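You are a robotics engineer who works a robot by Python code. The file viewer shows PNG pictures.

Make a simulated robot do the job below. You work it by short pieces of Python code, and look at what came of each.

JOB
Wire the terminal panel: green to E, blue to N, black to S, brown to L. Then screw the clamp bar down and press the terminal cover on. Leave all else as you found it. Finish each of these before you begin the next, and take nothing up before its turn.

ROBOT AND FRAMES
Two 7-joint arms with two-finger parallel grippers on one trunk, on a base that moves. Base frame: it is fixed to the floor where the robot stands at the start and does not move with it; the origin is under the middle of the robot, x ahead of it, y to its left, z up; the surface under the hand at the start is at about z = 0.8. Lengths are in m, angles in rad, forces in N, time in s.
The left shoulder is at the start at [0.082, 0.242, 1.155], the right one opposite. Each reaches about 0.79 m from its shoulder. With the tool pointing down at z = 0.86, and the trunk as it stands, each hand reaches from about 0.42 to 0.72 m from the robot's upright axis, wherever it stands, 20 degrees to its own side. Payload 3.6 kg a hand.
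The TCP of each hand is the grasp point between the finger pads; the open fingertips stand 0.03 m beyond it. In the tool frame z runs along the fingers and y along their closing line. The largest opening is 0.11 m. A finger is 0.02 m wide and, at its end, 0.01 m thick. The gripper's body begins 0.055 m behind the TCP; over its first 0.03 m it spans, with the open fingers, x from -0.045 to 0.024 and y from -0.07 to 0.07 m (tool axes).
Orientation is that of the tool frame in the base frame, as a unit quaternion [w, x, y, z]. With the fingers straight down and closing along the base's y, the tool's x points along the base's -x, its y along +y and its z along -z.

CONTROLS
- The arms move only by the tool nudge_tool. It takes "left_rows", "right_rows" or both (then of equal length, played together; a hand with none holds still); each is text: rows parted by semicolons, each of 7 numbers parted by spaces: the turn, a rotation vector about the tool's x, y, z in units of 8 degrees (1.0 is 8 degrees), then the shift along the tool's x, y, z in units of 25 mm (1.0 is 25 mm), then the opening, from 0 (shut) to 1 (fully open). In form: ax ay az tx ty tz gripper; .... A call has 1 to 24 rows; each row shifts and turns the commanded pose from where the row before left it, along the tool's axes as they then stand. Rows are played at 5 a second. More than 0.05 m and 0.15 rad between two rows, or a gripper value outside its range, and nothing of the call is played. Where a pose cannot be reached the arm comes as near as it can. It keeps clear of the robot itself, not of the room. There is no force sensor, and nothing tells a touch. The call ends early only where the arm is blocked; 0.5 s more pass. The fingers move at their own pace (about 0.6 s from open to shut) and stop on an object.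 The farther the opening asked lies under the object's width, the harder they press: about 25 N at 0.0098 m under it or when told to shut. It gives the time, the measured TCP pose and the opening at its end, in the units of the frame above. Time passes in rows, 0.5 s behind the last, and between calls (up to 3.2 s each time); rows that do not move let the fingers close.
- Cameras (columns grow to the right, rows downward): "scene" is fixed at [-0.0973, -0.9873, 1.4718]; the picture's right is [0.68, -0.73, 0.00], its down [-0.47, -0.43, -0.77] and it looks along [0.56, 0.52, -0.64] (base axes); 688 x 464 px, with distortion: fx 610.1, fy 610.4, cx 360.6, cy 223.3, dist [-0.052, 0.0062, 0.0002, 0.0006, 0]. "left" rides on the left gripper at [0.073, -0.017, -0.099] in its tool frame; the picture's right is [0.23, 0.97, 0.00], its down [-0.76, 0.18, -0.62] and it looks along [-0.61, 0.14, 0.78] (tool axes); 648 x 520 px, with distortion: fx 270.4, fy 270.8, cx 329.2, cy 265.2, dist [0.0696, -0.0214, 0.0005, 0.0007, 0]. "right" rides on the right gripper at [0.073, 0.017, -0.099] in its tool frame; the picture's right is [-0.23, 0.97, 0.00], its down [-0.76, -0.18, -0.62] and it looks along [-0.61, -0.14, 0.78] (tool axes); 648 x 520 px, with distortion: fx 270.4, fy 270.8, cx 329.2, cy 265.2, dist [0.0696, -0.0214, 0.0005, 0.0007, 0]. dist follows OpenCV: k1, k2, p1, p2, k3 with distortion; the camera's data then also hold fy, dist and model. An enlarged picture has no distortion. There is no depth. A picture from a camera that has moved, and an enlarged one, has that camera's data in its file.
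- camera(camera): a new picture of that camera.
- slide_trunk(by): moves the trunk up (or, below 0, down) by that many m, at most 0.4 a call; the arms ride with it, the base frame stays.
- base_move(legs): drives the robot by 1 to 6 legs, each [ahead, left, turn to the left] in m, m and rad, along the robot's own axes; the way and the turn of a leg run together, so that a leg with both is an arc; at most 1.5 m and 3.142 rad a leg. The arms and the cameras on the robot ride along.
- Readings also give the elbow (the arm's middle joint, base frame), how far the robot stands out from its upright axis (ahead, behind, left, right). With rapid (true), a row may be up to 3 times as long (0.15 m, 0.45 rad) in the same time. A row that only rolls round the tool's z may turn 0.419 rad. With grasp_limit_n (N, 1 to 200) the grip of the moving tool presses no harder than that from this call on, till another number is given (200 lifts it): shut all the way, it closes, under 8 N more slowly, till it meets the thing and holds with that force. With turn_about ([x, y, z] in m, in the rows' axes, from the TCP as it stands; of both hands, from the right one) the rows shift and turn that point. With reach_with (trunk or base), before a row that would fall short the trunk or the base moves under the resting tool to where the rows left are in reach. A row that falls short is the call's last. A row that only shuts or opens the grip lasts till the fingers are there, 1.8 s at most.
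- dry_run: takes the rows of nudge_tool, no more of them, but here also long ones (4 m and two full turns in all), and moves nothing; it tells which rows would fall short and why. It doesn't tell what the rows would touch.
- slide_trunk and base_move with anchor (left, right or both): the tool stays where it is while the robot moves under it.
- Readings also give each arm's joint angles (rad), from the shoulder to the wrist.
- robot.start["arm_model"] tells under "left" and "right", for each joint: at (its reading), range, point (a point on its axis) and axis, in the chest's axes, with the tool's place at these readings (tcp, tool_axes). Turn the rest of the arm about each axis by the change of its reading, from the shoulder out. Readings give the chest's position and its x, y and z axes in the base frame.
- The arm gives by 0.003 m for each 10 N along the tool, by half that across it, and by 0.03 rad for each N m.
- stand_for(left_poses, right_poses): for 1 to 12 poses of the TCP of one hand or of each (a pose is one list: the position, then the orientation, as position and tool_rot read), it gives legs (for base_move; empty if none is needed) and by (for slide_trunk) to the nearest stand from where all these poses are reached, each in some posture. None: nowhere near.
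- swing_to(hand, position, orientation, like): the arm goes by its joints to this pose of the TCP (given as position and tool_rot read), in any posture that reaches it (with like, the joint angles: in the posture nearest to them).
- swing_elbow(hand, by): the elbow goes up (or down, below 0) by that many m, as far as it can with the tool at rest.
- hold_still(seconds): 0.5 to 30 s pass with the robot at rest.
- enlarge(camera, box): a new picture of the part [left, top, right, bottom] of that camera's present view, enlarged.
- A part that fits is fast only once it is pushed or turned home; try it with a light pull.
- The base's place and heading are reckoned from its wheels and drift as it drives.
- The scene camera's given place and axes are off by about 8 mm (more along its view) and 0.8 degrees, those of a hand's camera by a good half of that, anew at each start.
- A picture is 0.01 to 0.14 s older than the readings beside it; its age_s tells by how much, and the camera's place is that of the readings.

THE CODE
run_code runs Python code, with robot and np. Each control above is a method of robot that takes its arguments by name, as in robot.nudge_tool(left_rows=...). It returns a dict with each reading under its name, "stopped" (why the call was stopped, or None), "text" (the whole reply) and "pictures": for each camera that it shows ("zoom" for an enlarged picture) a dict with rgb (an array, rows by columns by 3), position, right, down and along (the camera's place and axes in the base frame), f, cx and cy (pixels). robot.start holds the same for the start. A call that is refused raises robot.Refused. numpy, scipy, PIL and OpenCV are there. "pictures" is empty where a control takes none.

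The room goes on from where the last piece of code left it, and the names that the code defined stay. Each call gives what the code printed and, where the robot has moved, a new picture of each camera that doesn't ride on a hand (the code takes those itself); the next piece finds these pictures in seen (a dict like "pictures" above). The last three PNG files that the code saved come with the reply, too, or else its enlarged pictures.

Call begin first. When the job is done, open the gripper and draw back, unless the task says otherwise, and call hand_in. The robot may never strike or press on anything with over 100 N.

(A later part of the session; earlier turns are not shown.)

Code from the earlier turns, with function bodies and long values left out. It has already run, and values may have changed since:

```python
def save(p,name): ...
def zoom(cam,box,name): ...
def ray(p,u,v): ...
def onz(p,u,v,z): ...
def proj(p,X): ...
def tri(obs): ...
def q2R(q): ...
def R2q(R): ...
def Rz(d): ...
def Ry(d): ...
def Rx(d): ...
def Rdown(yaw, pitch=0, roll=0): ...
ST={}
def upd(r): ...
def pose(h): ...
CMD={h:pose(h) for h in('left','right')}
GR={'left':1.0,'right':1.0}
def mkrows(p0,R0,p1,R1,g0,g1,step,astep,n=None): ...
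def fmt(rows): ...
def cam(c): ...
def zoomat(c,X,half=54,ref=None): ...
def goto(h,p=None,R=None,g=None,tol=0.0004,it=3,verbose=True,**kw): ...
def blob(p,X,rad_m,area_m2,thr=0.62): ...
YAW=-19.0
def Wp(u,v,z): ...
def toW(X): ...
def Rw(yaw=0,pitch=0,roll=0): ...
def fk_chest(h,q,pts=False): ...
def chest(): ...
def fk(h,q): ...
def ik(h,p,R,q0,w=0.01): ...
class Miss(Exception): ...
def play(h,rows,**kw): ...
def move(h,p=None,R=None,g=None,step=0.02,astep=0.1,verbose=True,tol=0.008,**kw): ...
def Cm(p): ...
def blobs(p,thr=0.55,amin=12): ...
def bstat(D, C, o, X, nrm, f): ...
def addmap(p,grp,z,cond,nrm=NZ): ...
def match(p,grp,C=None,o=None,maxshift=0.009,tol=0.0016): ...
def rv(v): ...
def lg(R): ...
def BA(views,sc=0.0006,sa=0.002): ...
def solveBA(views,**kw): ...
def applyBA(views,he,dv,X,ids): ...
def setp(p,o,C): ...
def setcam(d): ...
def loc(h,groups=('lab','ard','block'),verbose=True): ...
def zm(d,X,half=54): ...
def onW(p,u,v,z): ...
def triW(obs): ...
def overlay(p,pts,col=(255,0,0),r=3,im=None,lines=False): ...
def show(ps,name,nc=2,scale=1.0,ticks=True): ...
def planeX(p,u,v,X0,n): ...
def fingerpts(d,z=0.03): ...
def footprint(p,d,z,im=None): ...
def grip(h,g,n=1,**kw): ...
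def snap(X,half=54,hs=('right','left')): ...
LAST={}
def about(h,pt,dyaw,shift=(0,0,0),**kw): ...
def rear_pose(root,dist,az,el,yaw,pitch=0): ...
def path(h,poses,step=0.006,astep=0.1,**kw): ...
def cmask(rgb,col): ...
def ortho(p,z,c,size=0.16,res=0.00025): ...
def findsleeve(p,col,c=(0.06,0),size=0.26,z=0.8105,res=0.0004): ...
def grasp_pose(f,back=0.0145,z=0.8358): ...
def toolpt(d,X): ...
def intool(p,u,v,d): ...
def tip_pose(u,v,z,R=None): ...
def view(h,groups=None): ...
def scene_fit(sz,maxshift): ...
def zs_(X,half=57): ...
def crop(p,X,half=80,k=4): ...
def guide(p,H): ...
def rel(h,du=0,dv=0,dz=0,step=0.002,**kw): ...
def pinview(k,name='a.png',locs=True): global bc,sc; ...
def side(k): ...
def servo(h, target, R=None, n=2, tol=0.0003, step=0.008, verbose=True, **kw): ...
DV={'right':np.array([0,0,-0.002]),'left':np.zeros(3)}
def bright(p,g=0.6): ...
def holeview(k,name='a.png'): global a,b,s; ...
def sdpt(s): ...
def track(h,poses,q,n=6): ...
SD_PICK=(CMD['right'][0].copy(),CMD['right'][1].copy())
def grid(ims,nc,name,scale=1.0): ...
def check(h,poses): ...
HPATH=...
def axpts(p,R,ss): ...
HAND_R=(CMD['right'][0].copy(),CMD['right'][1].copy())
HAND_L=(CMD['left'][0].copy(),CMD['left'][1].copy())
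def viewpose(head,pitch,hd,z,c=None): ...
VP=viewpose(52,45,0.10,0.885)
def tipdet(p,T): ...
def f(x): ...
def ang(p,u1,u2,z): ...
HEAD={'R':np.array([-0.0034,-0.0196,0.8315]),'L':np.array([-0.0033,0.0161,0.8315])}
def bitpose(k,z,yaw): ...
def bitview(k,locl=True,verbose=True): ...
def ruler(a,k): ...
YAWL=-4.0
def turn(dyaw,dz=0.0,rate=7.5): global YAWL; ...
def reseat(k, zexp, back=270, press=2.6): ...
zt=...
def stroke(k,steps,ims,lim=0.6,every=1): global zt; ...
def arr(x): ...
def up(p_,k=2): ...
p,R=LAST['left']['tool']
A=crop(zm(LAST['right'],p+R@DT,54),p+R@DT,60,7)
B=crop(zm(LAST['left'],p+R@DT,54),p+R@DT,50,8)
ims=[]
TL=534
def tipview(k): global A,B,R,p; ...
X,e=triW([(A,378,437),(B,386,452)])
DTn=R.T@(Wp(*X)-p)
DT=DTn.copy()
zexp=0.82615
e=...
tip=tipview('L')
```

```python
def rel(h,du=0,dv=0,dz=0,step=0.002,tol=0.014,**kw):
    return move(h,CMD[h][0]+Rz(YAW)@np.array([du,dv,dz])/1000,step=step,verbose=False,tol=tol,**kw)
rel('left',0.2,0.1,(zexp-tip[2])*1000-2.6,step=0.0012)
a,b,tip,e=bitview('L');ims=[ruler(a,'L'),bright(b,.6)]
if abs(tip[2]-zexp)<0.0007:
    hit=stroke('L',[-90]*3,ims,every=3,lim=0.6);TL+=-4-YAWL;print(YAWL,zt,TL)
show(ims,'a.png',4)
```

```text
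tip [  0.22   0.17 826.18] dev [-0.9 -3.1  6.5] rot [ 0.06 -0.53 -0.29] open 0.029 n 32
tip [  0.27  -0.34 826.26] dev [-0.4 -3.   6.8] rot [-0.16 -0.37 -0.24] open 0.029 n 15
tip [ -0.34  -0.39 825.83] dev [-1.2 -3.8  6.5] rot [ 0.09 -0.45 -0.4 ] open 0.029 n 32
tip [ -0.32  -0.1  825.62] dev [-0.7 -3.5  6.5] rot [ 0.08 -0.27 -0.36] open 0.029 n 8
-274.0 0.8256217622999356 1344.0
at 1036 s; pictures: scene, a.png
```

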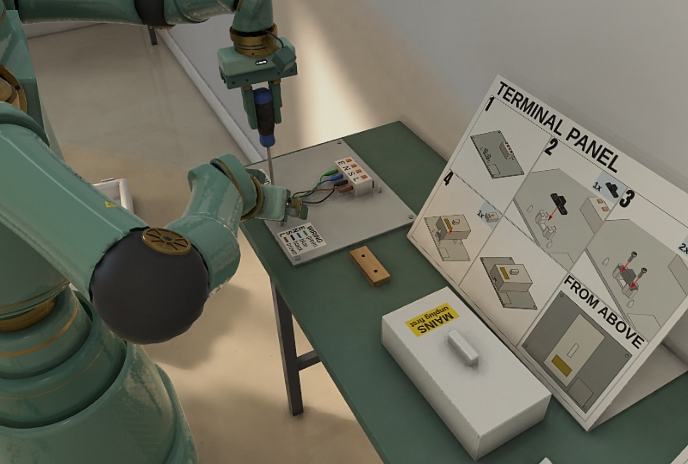

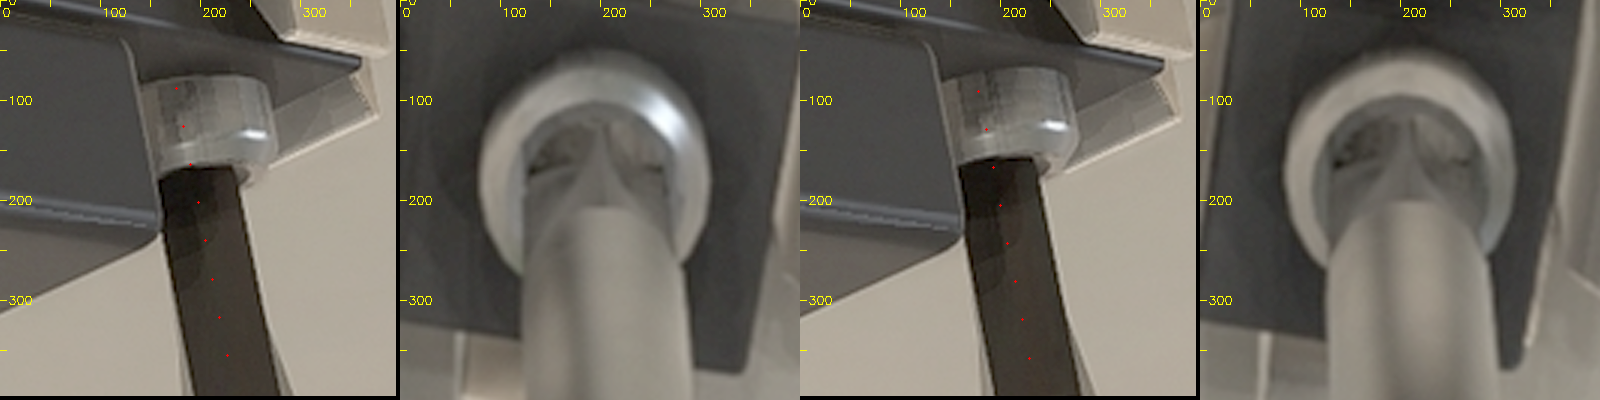

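```python
def reseat(k,zexp,back=270,press=2.6):
    rel('left',0,0,8.5,step=0.003)
    a,b,tip,e=bitview(k,verbose=False)
    if tip[2]<zexp+0.0035: print('bit clings');return a,b,tip,False
    turn(back,0,rate=8.4)
    for zz in (0.0045,0.0015):
        a,b,tip,e=bitview(k,verbose=False)
        err=(HEAD[k]-tip)*1000;rel('left',err[0]*0.8,err[1]*0.8,(zexp+zz-tip[2])*1000,step=0.002)
    a,b,tip,e=bitview(k,verbose=False)
    if tip[2]>zexp+0.0026: print('not in',tip);return a,b,tip,False
    err=(HEAD[k]-tip)*1000;rel('left',np.clip(err[0],-.5,.5),np.clip(err[1],-.5,.5),(zexp-tip[2])*1000-press,step=0.001)
    a,b,tip,e=bitview(k)
    return a,b,tip,abs(tip[2]-zexp)<0.0007
a,b,tip,ok=reseat('L',zt);print(ok,YAWL);ims=[ruler(a,'L'),bright(b,.6)]
if ok:
    hit=stroke('L',[-45]*2,ims,every=2,lim=0.6);TL+=-4-YAWL;print(YAWL,zt,TL)
    if not hit:
        a,b,tip,ok=reseat('L',zt,back=90,press=3.5);print(ok,YAWL);ims+=[ruler(a,'L'),bright(b,.6)]
show(ims,'a.png',4)
```

```text
tip [ -0.03   0.22 825.6 ] dev [-1.4 -3.3  6.8] rot [ 0.16 -0.18 -0.56] open 0.029 n 32
True -4.0
tip [  0.22   0.04 825.49] dev [-1.  -3.4  6.8] rot [ 0.12 -0.15 -0.28] open 0.029 n 32
tip [  0.26  -0.16 825.57] dev [-1.1 -3.2  7. ] rot [-0.01 -0.19 -0.21] open 0.029 n 15
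-94.0 0.8255703163836527 1434.0
tip [  0.04   0.17 825.43] dev [-1.  -3.2  7.9] rot [-0.02  0.11 -0.62] open 0.029 n 32
True -4.0
at 1058 s; pictures: scene, a.png
```

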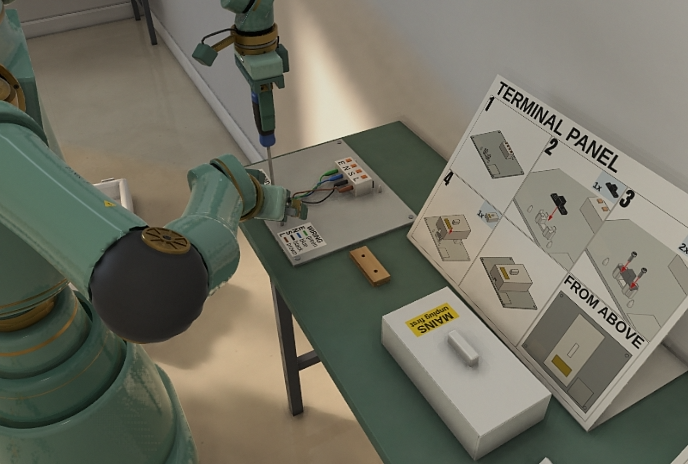

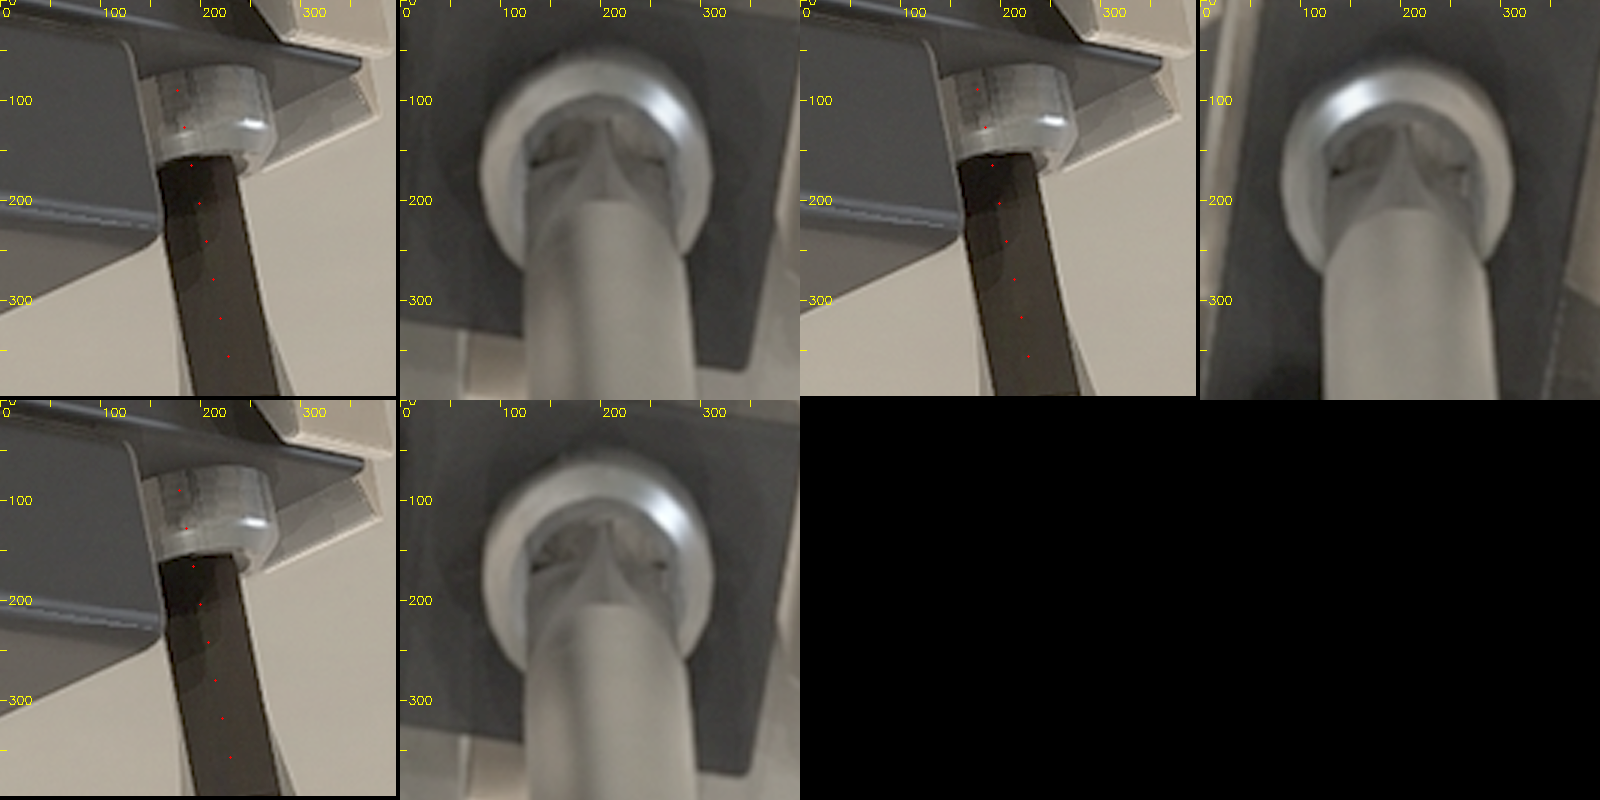

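```python
ims=[]
hit=stroke('L',[-30]*4+[-15]*3+[-7.5]*8,ims,every=5,lim=0.95);print(YAWL,zt,TL-4-YAWL)
show(ims,'a.png',4)
```

```text
tip [  0.58  -0.28 825.32] dev [-0.4 -3.5  7.9] rot [-0.05  0.12 -0.4 ] open 0.029 n 32
tip [  0.45  -0.65 825.45] dev [-0.8 -3.6  8.1] rot [-0.15  0.03 -0.16] open 0.029 n 26
tip [  0.12  -0.82 825.48] dev [-0.7 -3.6  8.2] rot [-0.19  0.19  0.06] open 0.029 n 14
tip [ -0.19  -0.82 825.31] dev [-0.8 -3.1  8.1] rot [-0.37  0.26  0.01] open 0.029 n 16
tip [ -0.29  -0.74 825.36] dev [-0.9 -3.3  8.1] rot [-0.28  0.23  0.29] open 0.029 n 24
tip [ -0.41  -0.66 825.36] dev [-1.3 -3.5  8.2] rot [-0.18  0.16  0.45] open 0.029 n 31
tip [ -0.47  -0.59 825.39] dev [-0.9 -3.7  8.2] rot [-0.08  0.29  0.2 ] open 0.029 n 32
tip [ -0.44  -0.56 825.34] dev [-1.2 -3.4  8.2] rot [-0.17  0.19  0.38] open 0.029 n 32
tip [ -0.25  -0.59 825.37] dev [-0.7 -3.4  8.3] rot [-0.18  0.3   0.59] open 0.029 n 32
tip [ -0.19  -0.67 825.36] dev [-0.9 -3.7  8.3] rot [-0.11  0.2   0.45] open 0.029 n 32
tip [ -0.23  -0.67 825.36] dev [-1.3 -3.3  8.3] rot [-0.24  0.08  0.86] open 0.029 n 32
tip [ -0.24  -0.69 825.41] dev [-1.2 -4.   8.4] rot [-0.04  0.13  0.82] open 0.029 n 32
tip [ -0.3   -0.7  825.41] dev [-0.6 -3.8  8.4] rot [-0.08  0.33  0.6 ] open 0.029 n 32
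tip [  0.52  -1.16 825.34] dev [-0.1 -3.7  8.3] rot [-0.27  0.23  1.56] open 0.0292 n 32
resistance at yaw -221.5
-221.5 0.8253368894076519 1651.5
at 1072 s; pictures: scene, a.png
```

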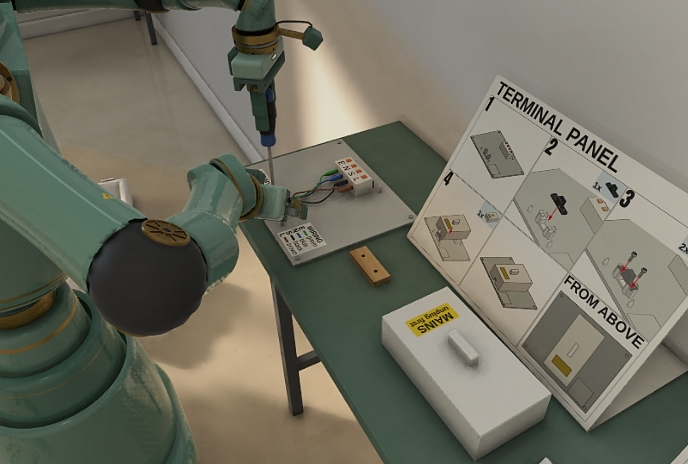

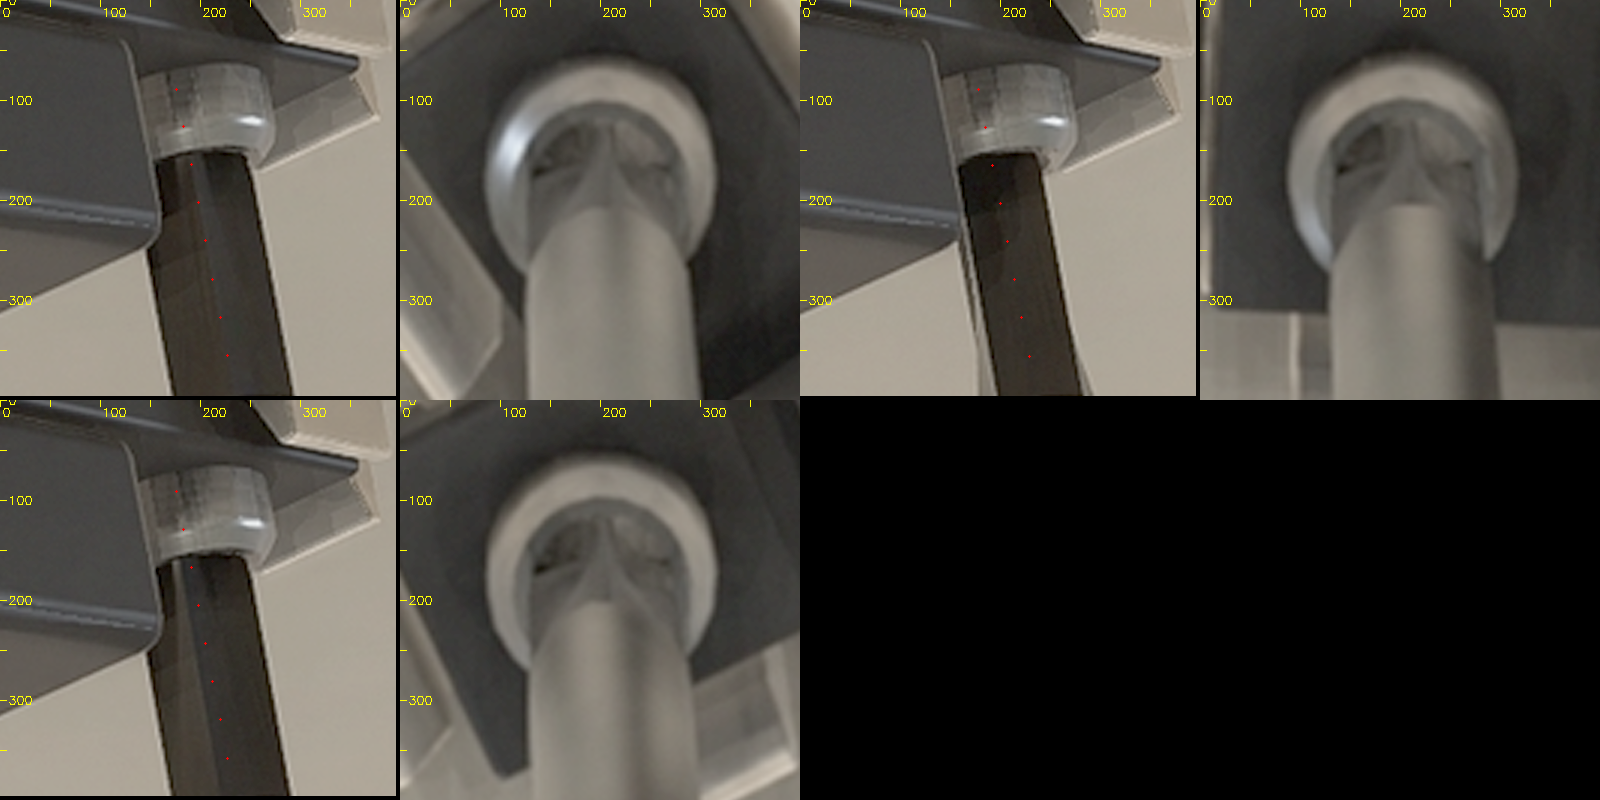

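```python
ims=[]
stroke('L',[-2],ims,every=1,lim=5)
turn(4,0,rate=2);a,b,tip,e=bitview('L');ims+=[ruler(a,'L'),bright(b,.6)]
rel('left',0,0,5,step=0.002)
a,b,tip,e=bitview('L');ims+=[ruler(a,'L'),bright(b,.6)]
show(ims,'a.png',4);print(YAWL)
```

```text
tip [  1.08  -0.8  825.22] dev [-0.6 -4.1  8.2] rot [-0.04 -0.11  1.49] open 0.0297 n 31
tip [  1.15  -0.9  825.18] dev [-0.7 -3.2  8.2] rot [-0.37 -0.18 -0.7 ] open 0.0297 n 32
tip [  0.73  -0.53 826.56] dev [-0.8 -3.1  4.6] rot [-0.29 -0.07 -0.65] open 0.0297 n 32
-219.5
at 1074 s; pictures: scene, a.png
```

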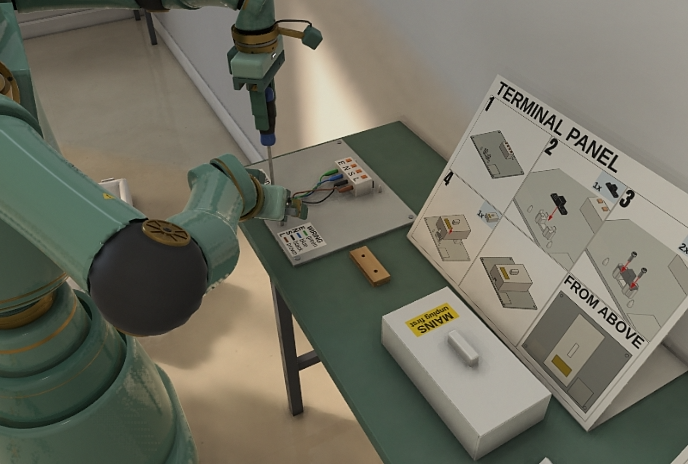

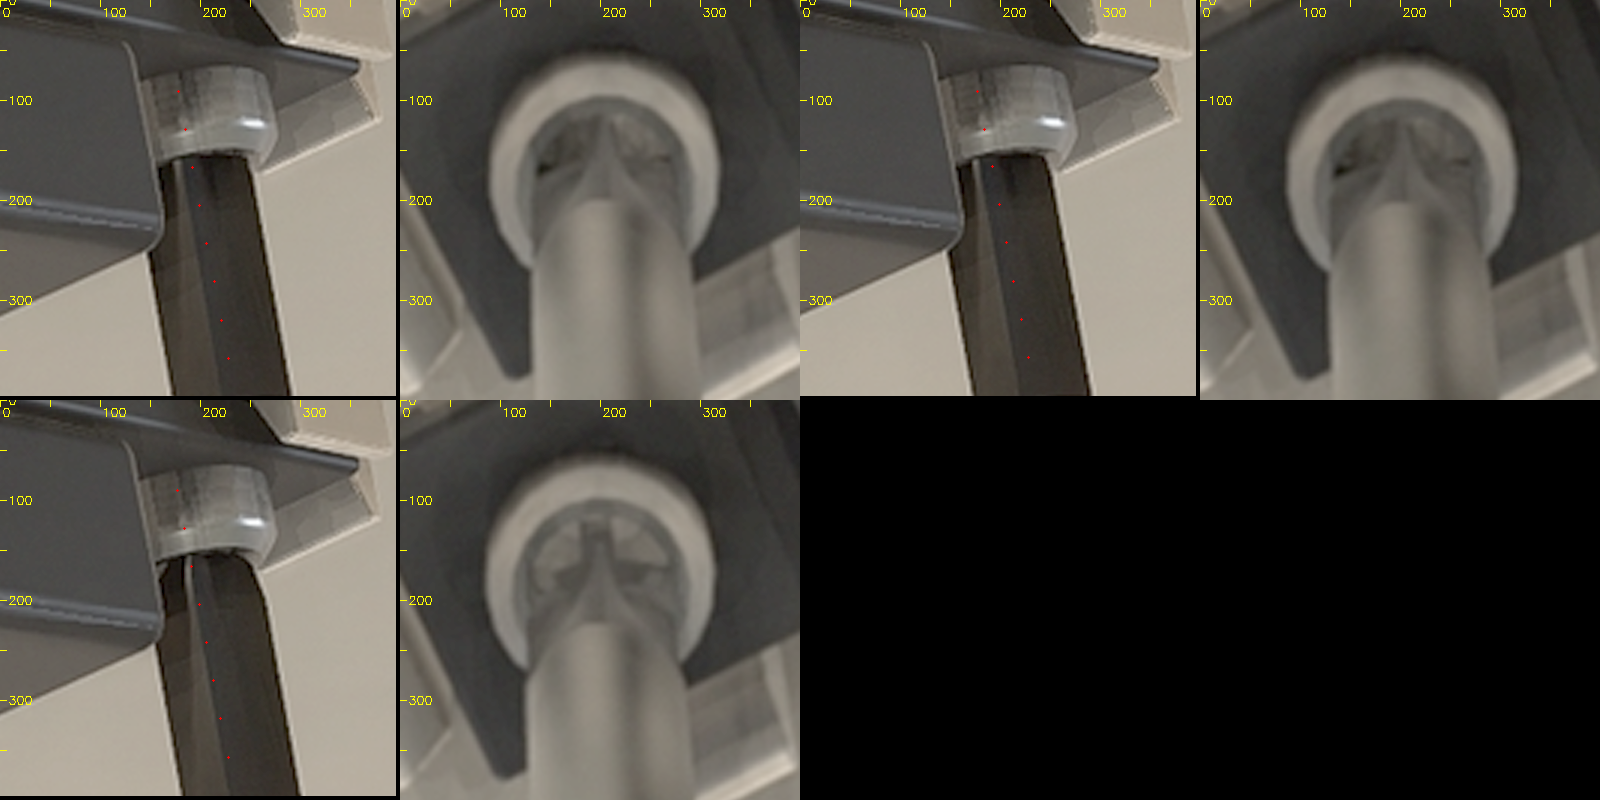

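```python
rel('left',0,0,10,step=0.003);rel('left',0,0,25,step=0.008)
turn(215.5,0,rate=8.4)
dr=loc('right');dl=loc('left')
X=Wp(-0.0035,-0.002,0.826)
show([bright(zm(dr,X,120),0.7),bright(zm(dl,X,70),0.7)],'a.png',2)
def pr(n,q):
    print(n,toW(q[0]).round(4),(Rz(-YAW)@q[1]).round(2).tolist())
pr('HAND_L',HAND_L);pr('HAND_R',HAND_R);pr('SD_PICK',SD_PICK);pr('VP',VP)
for q in HPATH: pr('H',q)
pr('cmdL',CMD['left']);pr('cmdR',CMD['right']);print(DV,GR)
```

```text
loc right 35 tool W [-0.0583 -0.0867  0.8862] dev mm [-2.66  1.22  1.19] deg [ 0.07  0.11 -0.21]
loc left 32 tool W [-0.0017  0.0165  1.0345] dev mm [ 0.97 -2.93  4.98] deg [-0.1  -0.07 -0.34]
HAND_L [0.0083 0.0613 1.0545] [[-0.87, 0.5, 0.0], [0.5, 0.87, 0.0], [0.0, 0.0, -1.0]]
HAND_R [-0.    0.04  1.  ] [[-0.0, -0.87, 0.5], [-0.0, 0.5, 0.87], [-1.0, 0.0, -0.0]]
SD_PICK [-0.0303 -0.4056  0.8332] [[0.01, 1.0, -0.0], [1.0, -0.01, -0.06], [-0.06, 0.0, -1.0]]
VP [-0.0557 -0.0879  0.885 ] [[-0.44, -0.79, 0.44], [-0.56, 0.62, 0.56], [-0.71, 0.0, -0.71]]
H [-0.03 -0.33  1.  ] [[-0.5, 0.87, 0.03], [0.86, 0.5, -0.05], [-0.06, 0.0, -1.0]]
H [-0.  -0.2  1. ] [[-1.0, 0.0, 0.09], [-0.0, 1.0, 0.0], [-0.09, 0.0, -1.0]]
H [ 0.01 -0.08  1.  ] [[-0.61, -0.71, 0.35], [-0.61, 0.71, 0.35], [-0.5, 0.0, -0.87]]
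H [0.015 0.    1.   ] [[-0.26, -0.85, 0.46], [-0.42, 0.53, 0.73], [-0.87, 0.0, -0.5]]
H [-0.    0.04  1.  ] [[-0.0, -0.87, 0.5], [-0.0, 0.5, 0.87], [-1.0, 0.0, -0.0]]
cmdL [-0.0027  0.0194  1.0296] [[-1.0, 0.07, 0.0], [0.07, 1.0, 0.0], [0.0, 0.0, -1.0]]
cmdR [-0.0557 -0.0879  0.885 ] [[-0.44, -0.79, 0.44], [-0.56, 0.62, 0.56], [-0.71, 0.0, -0.71]]
{'right': array([-0.0019,  0.0032,  0.0001]), 'left': array([-0.0011, -0.0029,  0.0014])} {'left': 0.0, 'right': 1.0}
at 1083 s; pictures: scene, a.png
```

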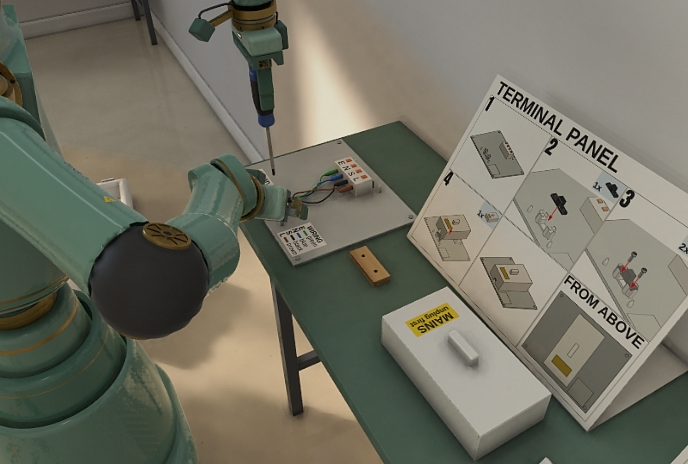

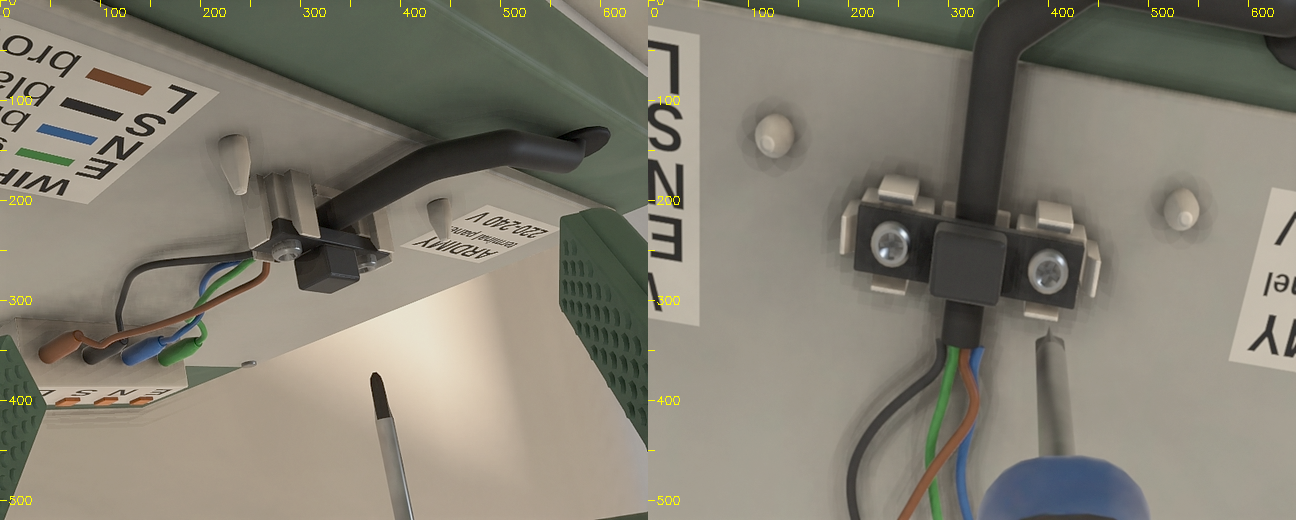

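```python
DV['left']=dl['dev'].copy()
d=servo('left',HAND_L[0],HAND_L[1],step=0.012,tol=0.0003) if False else None
move('left',HAND_L[0]-Rz(YAW)@np.array([0.0015,0,0.004]),HAND_L[1],step=0.012,tol=0.014)
dl=loc('left')
pre=(HAND_R[0]-0.075*HAND_R[1][:,2],HAND_R[1])
mid=(Wp(-0.055,-0.075,0.95),Rw(58,65))
GR['right']=0.6
check('right',[mid,pre,HAND_R])
```

```text
left W [0.0065 0.0595 1.0555] err mm [-0.3 -1.8  5. ] rot [-0.15 -0.33 -0.54] open 0.0299 t 1083.9
loc left 32 tool W [0.0073 0.0594 1.0553] dev mm [ 0.46 -1.87  4.8 ] deg [-0.08 -0.42 -0.62]
4 every row is in reach
at 1084 s; pictures: scene, 3638_zoom.png, 3639_zoom.png, 3640_zoom.png
```

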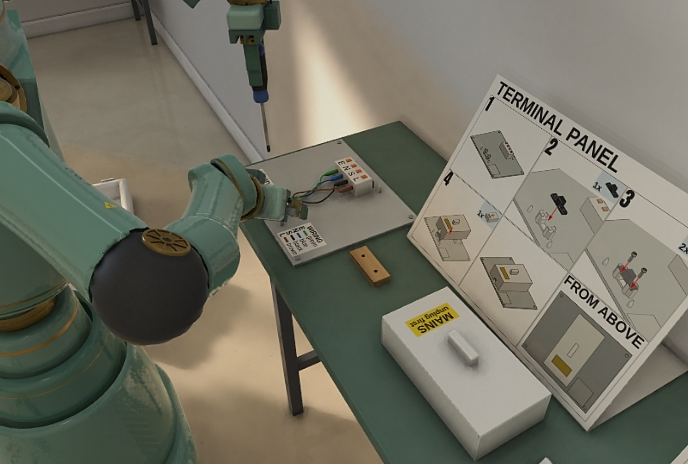

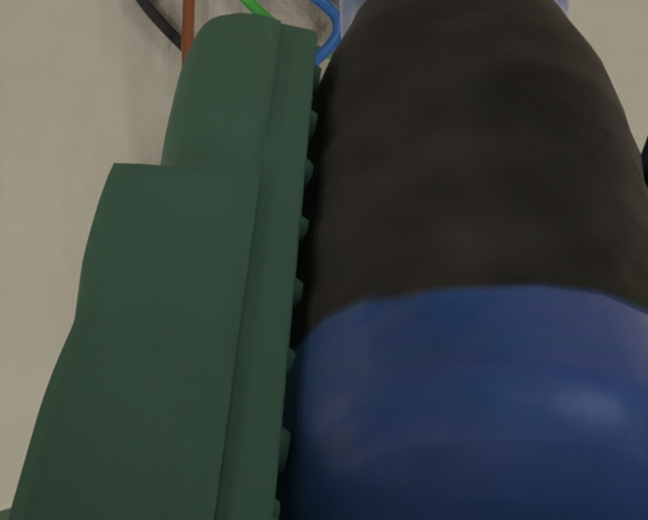

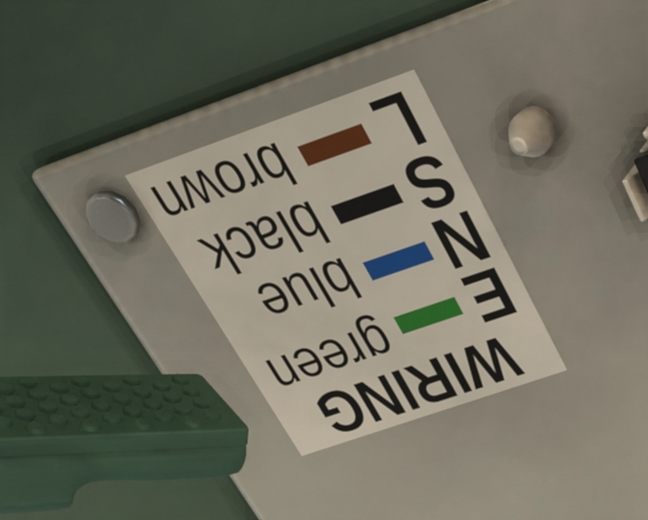

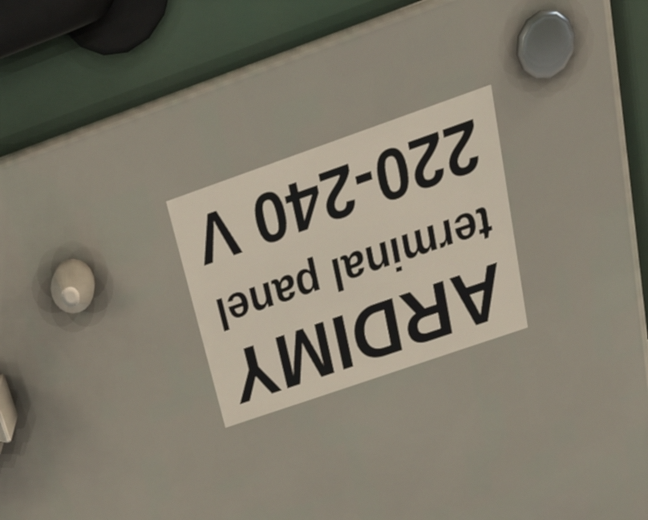

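```python
path('right',[mid,pre],step=0.015,astep=0.1)
print(toW(pose('right')[0]),toW(pre[0]))
pr_=cam('right');pl_=cam('left')
p,R=dl['tool']
pts=[p+R@(DT*s) for s in (0,0.3,0.6,1)]
show([overlay(pr_,pts,r=3,im=bright(pr_,0.7)),bright(pl_,0.7)],'a.png',2)
```

```text
[-0.0395 -0.0243  0.9993] [-0.0375 -0.025   1.    ]
at 1086 s; pictures: scene, a.png
```

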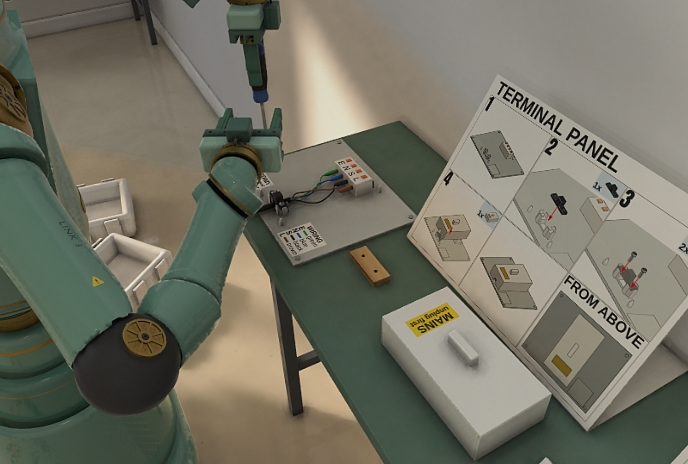

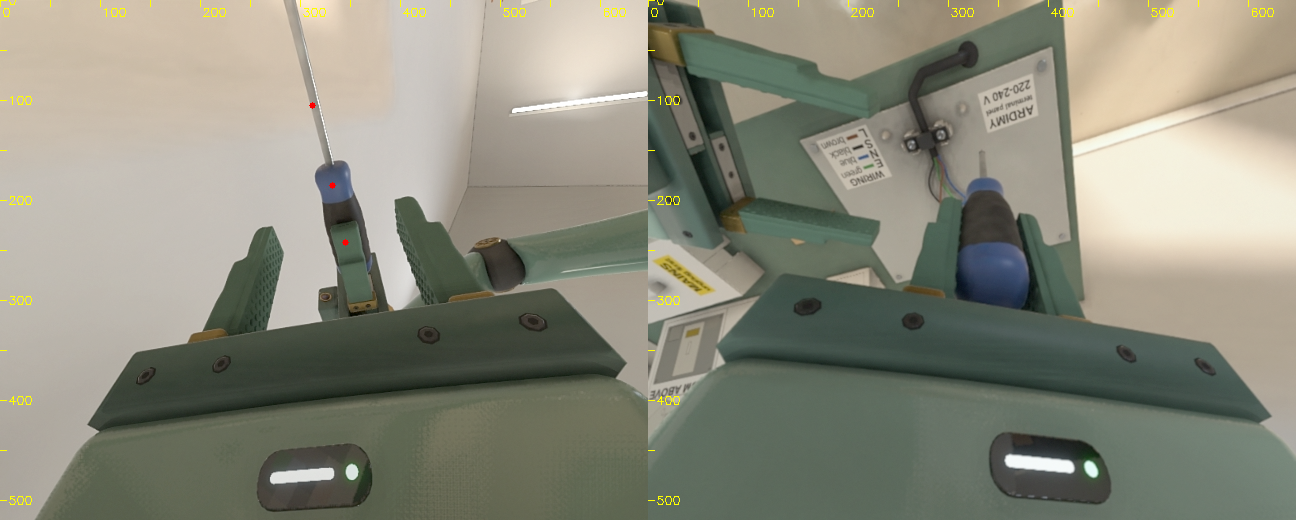

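```python
GR['right']=0.5
move('right',HAND_R[0],HAND_R[1],step=0.01)
pr_=cam('right');pl_=cam('left')
show([bright(pr_,0.7),bright(pl_,0.7)],'a.png',2)
pR,RR=pose('right');pL,RL=pose('left')
print(RR.T@(pL+RL@DT*0.315-pR))
```

```text
right W [-0.0017  0.0407  0.9995] err mm [-1.7  0.7 -0.5] rot [-0.05  0.06 -0.11] open 0.0549 t 1088.4
[-0.0025  0.0001  0.0207]
at 1088 s; pictures: scene, a.png
```

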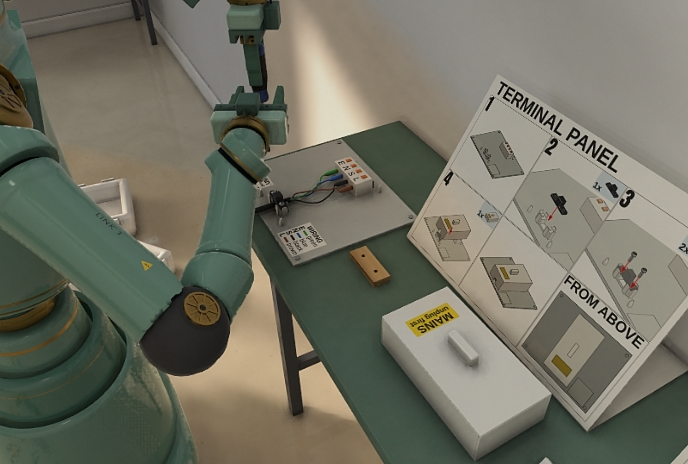

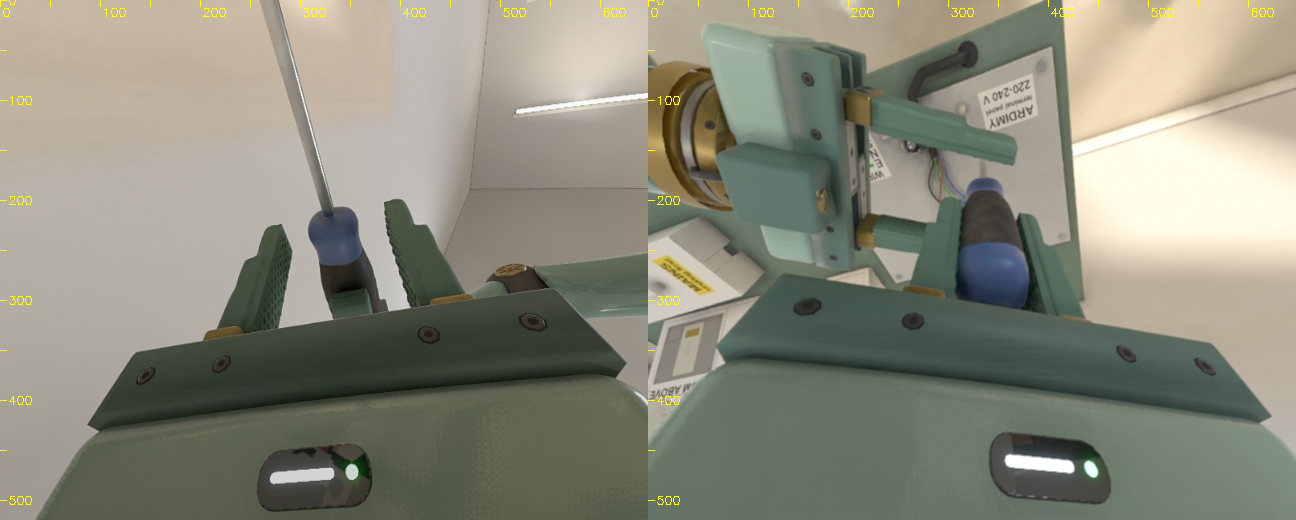

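```python
grip('right',0.0,2)
pr_=cam('right');pl_=cam('left')
show([bright(pr_,0.7),bright(pl_,0.7)],'a.png',2)
pR,RR=pose('right');pL,RL=pose('left')
print(RR.T@(pL+RL@DT*0.315-pR), ST['left_opening'])
```

```text
open 0.0268
[-0.0031 -0.0001  0.0206] 0.0299
at 1089 s; pictures: scene, a.png
```

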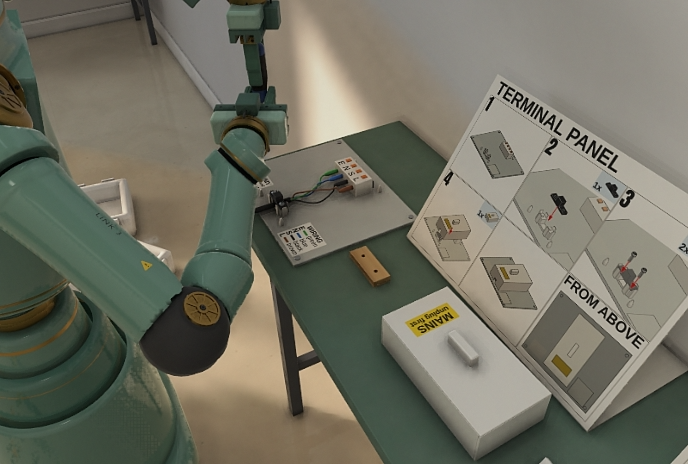

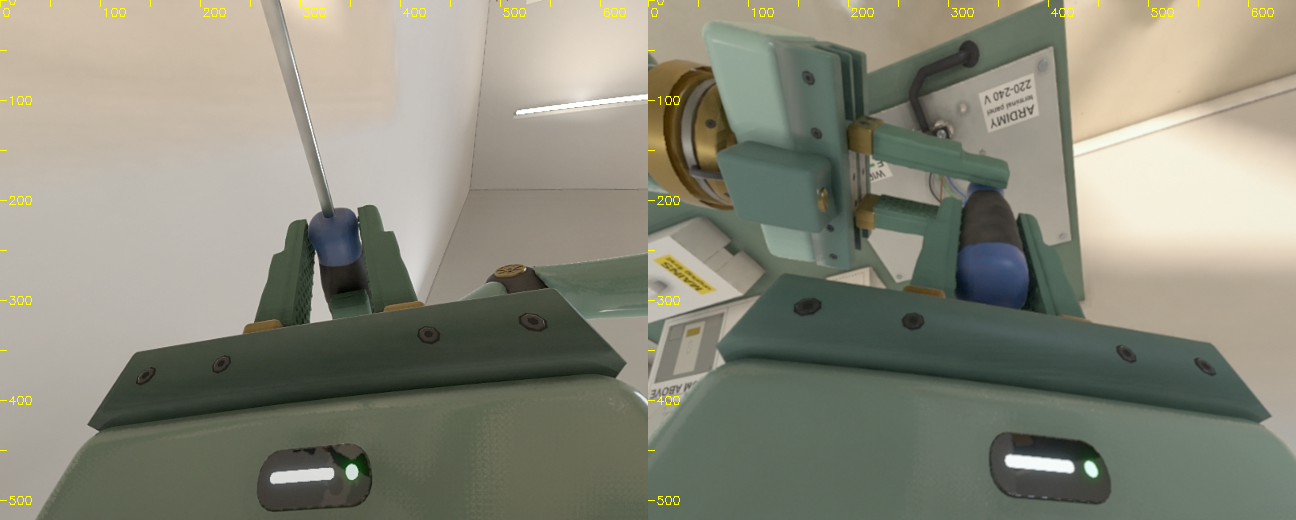

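```python
grip('left',0.52,3)
p0=CMD['left'][0]
move('left',p0+[0,0,0.09],step=0.012,tol=0.014)
pr_=cam('right');pl_=cam('left')
show([bright(pr_,0.7),bright(pl_,0.7)],'a.png',2);print(ST['right_opening'])
```

```text
open 0.0575
left W [0.0077 0.0602 1.145 ] err mm [ 0.9 -1.1  4.5] rot [-0.14 -0.22 -0.54] open 0.0575 t 1092.5
0.0268
at 1092 s; pictures: scene, a.png
```

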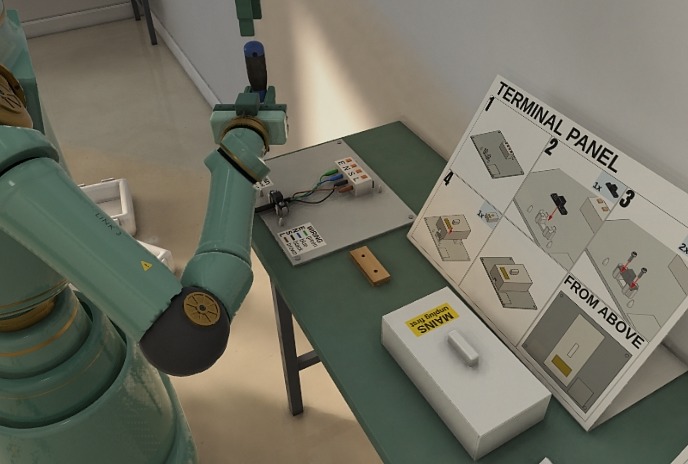

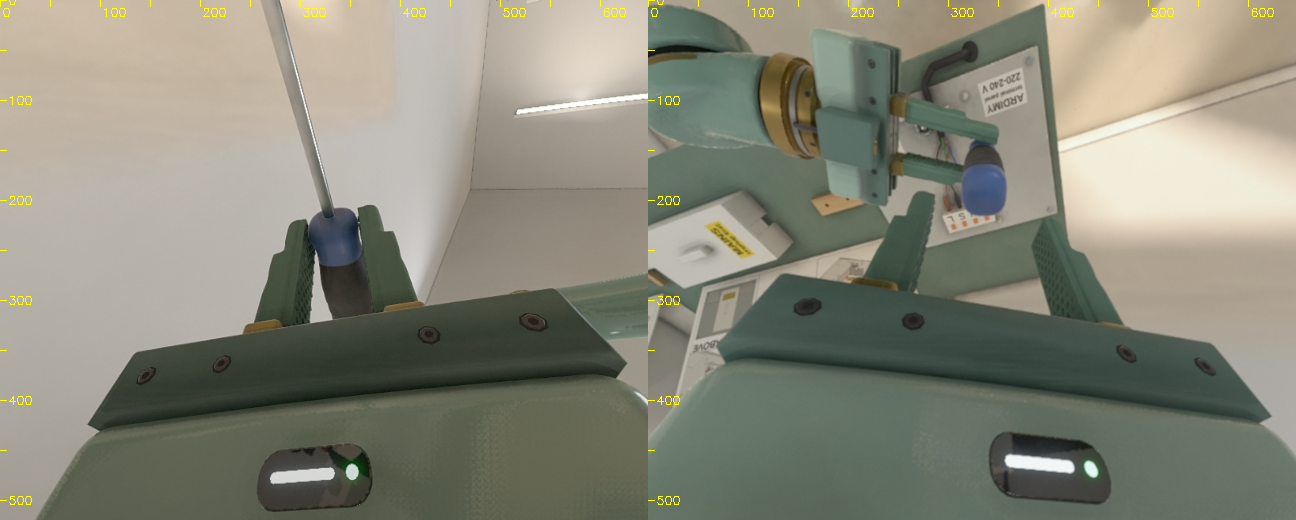

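```python
move('left',Wp(0.0,0.20,1.16),Rw(-30),step=0.02,tol=0.014)
back=HPATH[::-1][1:]+[(SD_PICK[0]+[0,0,0.135],SD_PICK[1])]
ok=check('right',back+[SD_PICK])
if ok:
    path('right',back,step=0.015,astep=0.1)
    print(toW(pose('right')[0]),ST['right_opening'])
    pr_=cam('right');show([bright(pr_,0.7)],'a.png',1)
```

```text
left W [0.0009 0.1992 1.1638] err mm [ 0.9 -0.8  3.8] rot [-0.26 -0.32 -0.54] open 0.0575 t 1094.5
14 every row is in reach
[-0.0325 -0.4055  0.9697] 0.0266
at 1103 s; pictures: scene, a.png
```

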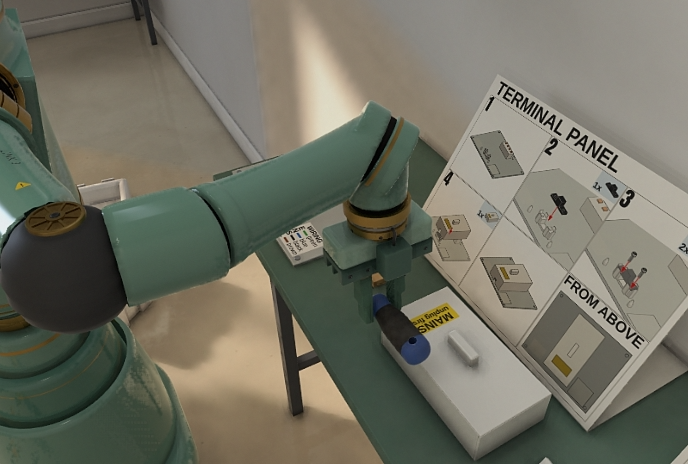

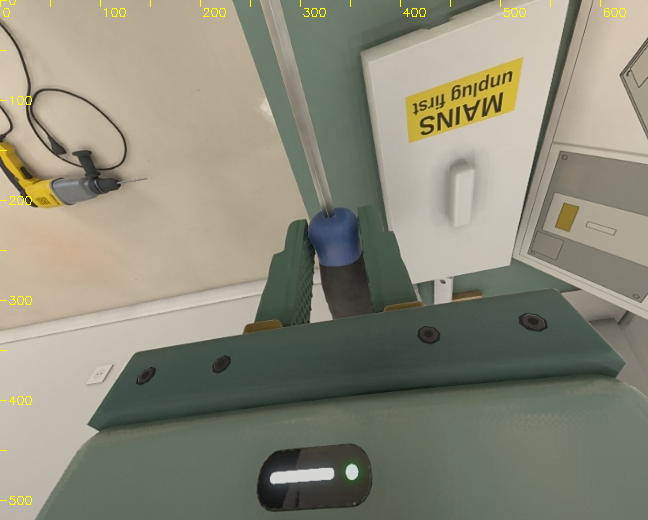

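```python
move('right',SD_PICK[0]+[0,0,0.03],SD_PICK[1],step=0.015)
move('right',SD_PICK[0]+[0,0,0.0],SD_PICK[1],step=0.004)
z1=zs_(Wp(-0.031,-0.40,0.812),70)
pr_=cam('right')
pts=[Wp(-0.030,-0.283,0.803),Wp(-0.032,-0.483,0.815),Wp(-0.032,-0.483,0.80)]
show([overlay(z1,pts,r=2,im=bright(z1,0.7)),overlay(pr_,pts,r=2,im=bright(pr_,0.7))],'a.png',2)
```

```text
right W [-0.0347 -0.4044  0.8654] err mm [-4.5  1.1  2.2] rot [-0.1  -0.14 -0.28] open 0.0266 t 1105.0
right W [-0.0328 -0.4038  0.8326] err mm [-2.6  1.8 -0.6] rot [-0.26 -0.16 -0.12] open 0.0266 t 1106.9
at 1107 s; pictures: scene, a.png
```

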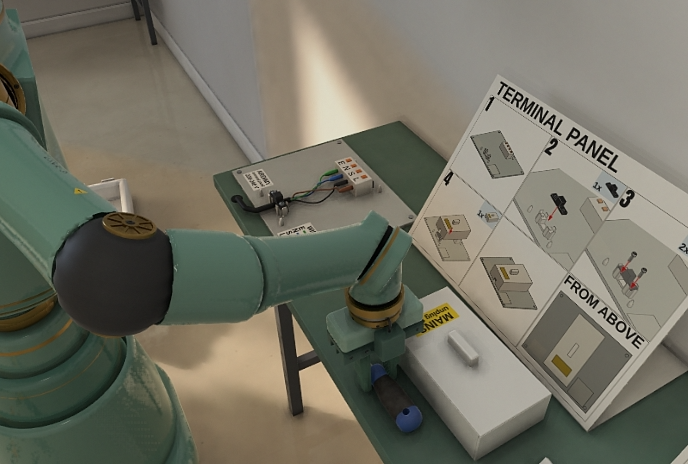

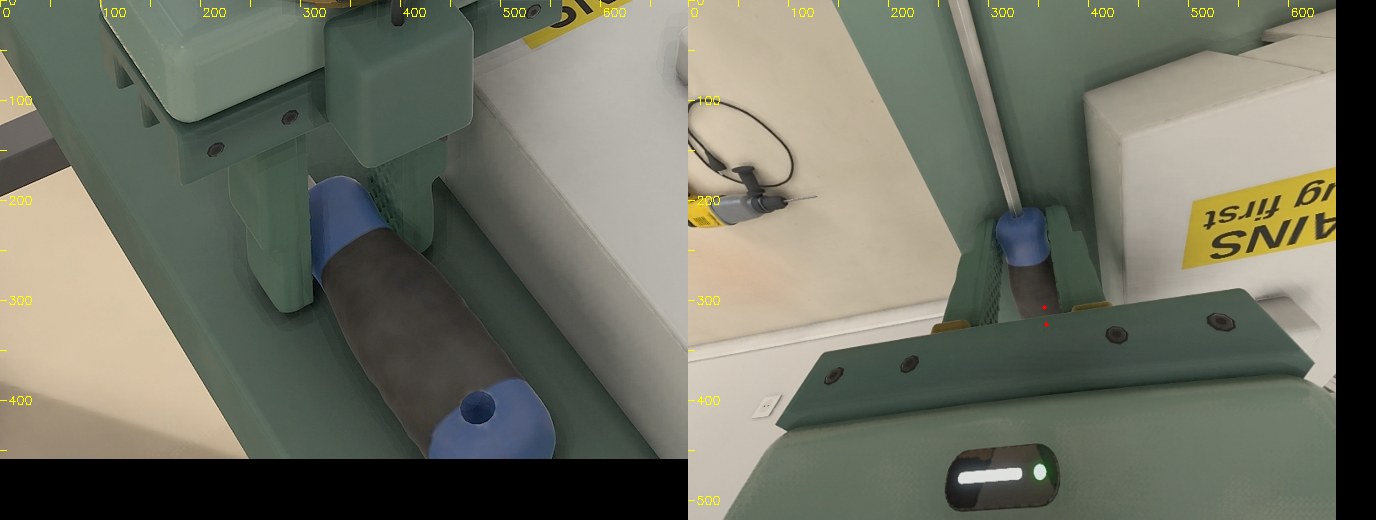

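```python
rel('right',0,0,-1.7,step=0.001)
grip('right',0.27,3);ims=[bright(cam('right'),0.7)]
grip('right',0.335,4);robot.hold_still(seconds=1.5);ims+=[bright(cam('right'),0.7)]
z1=zs_(Wp(-0.031,-0.42,0.812),70)
show(ims+[bright(z1,0.7)],'a.png',3)
```

```text
open 0.0296
open 0.0366
at 1111 s; pictures: scene, a.png
```

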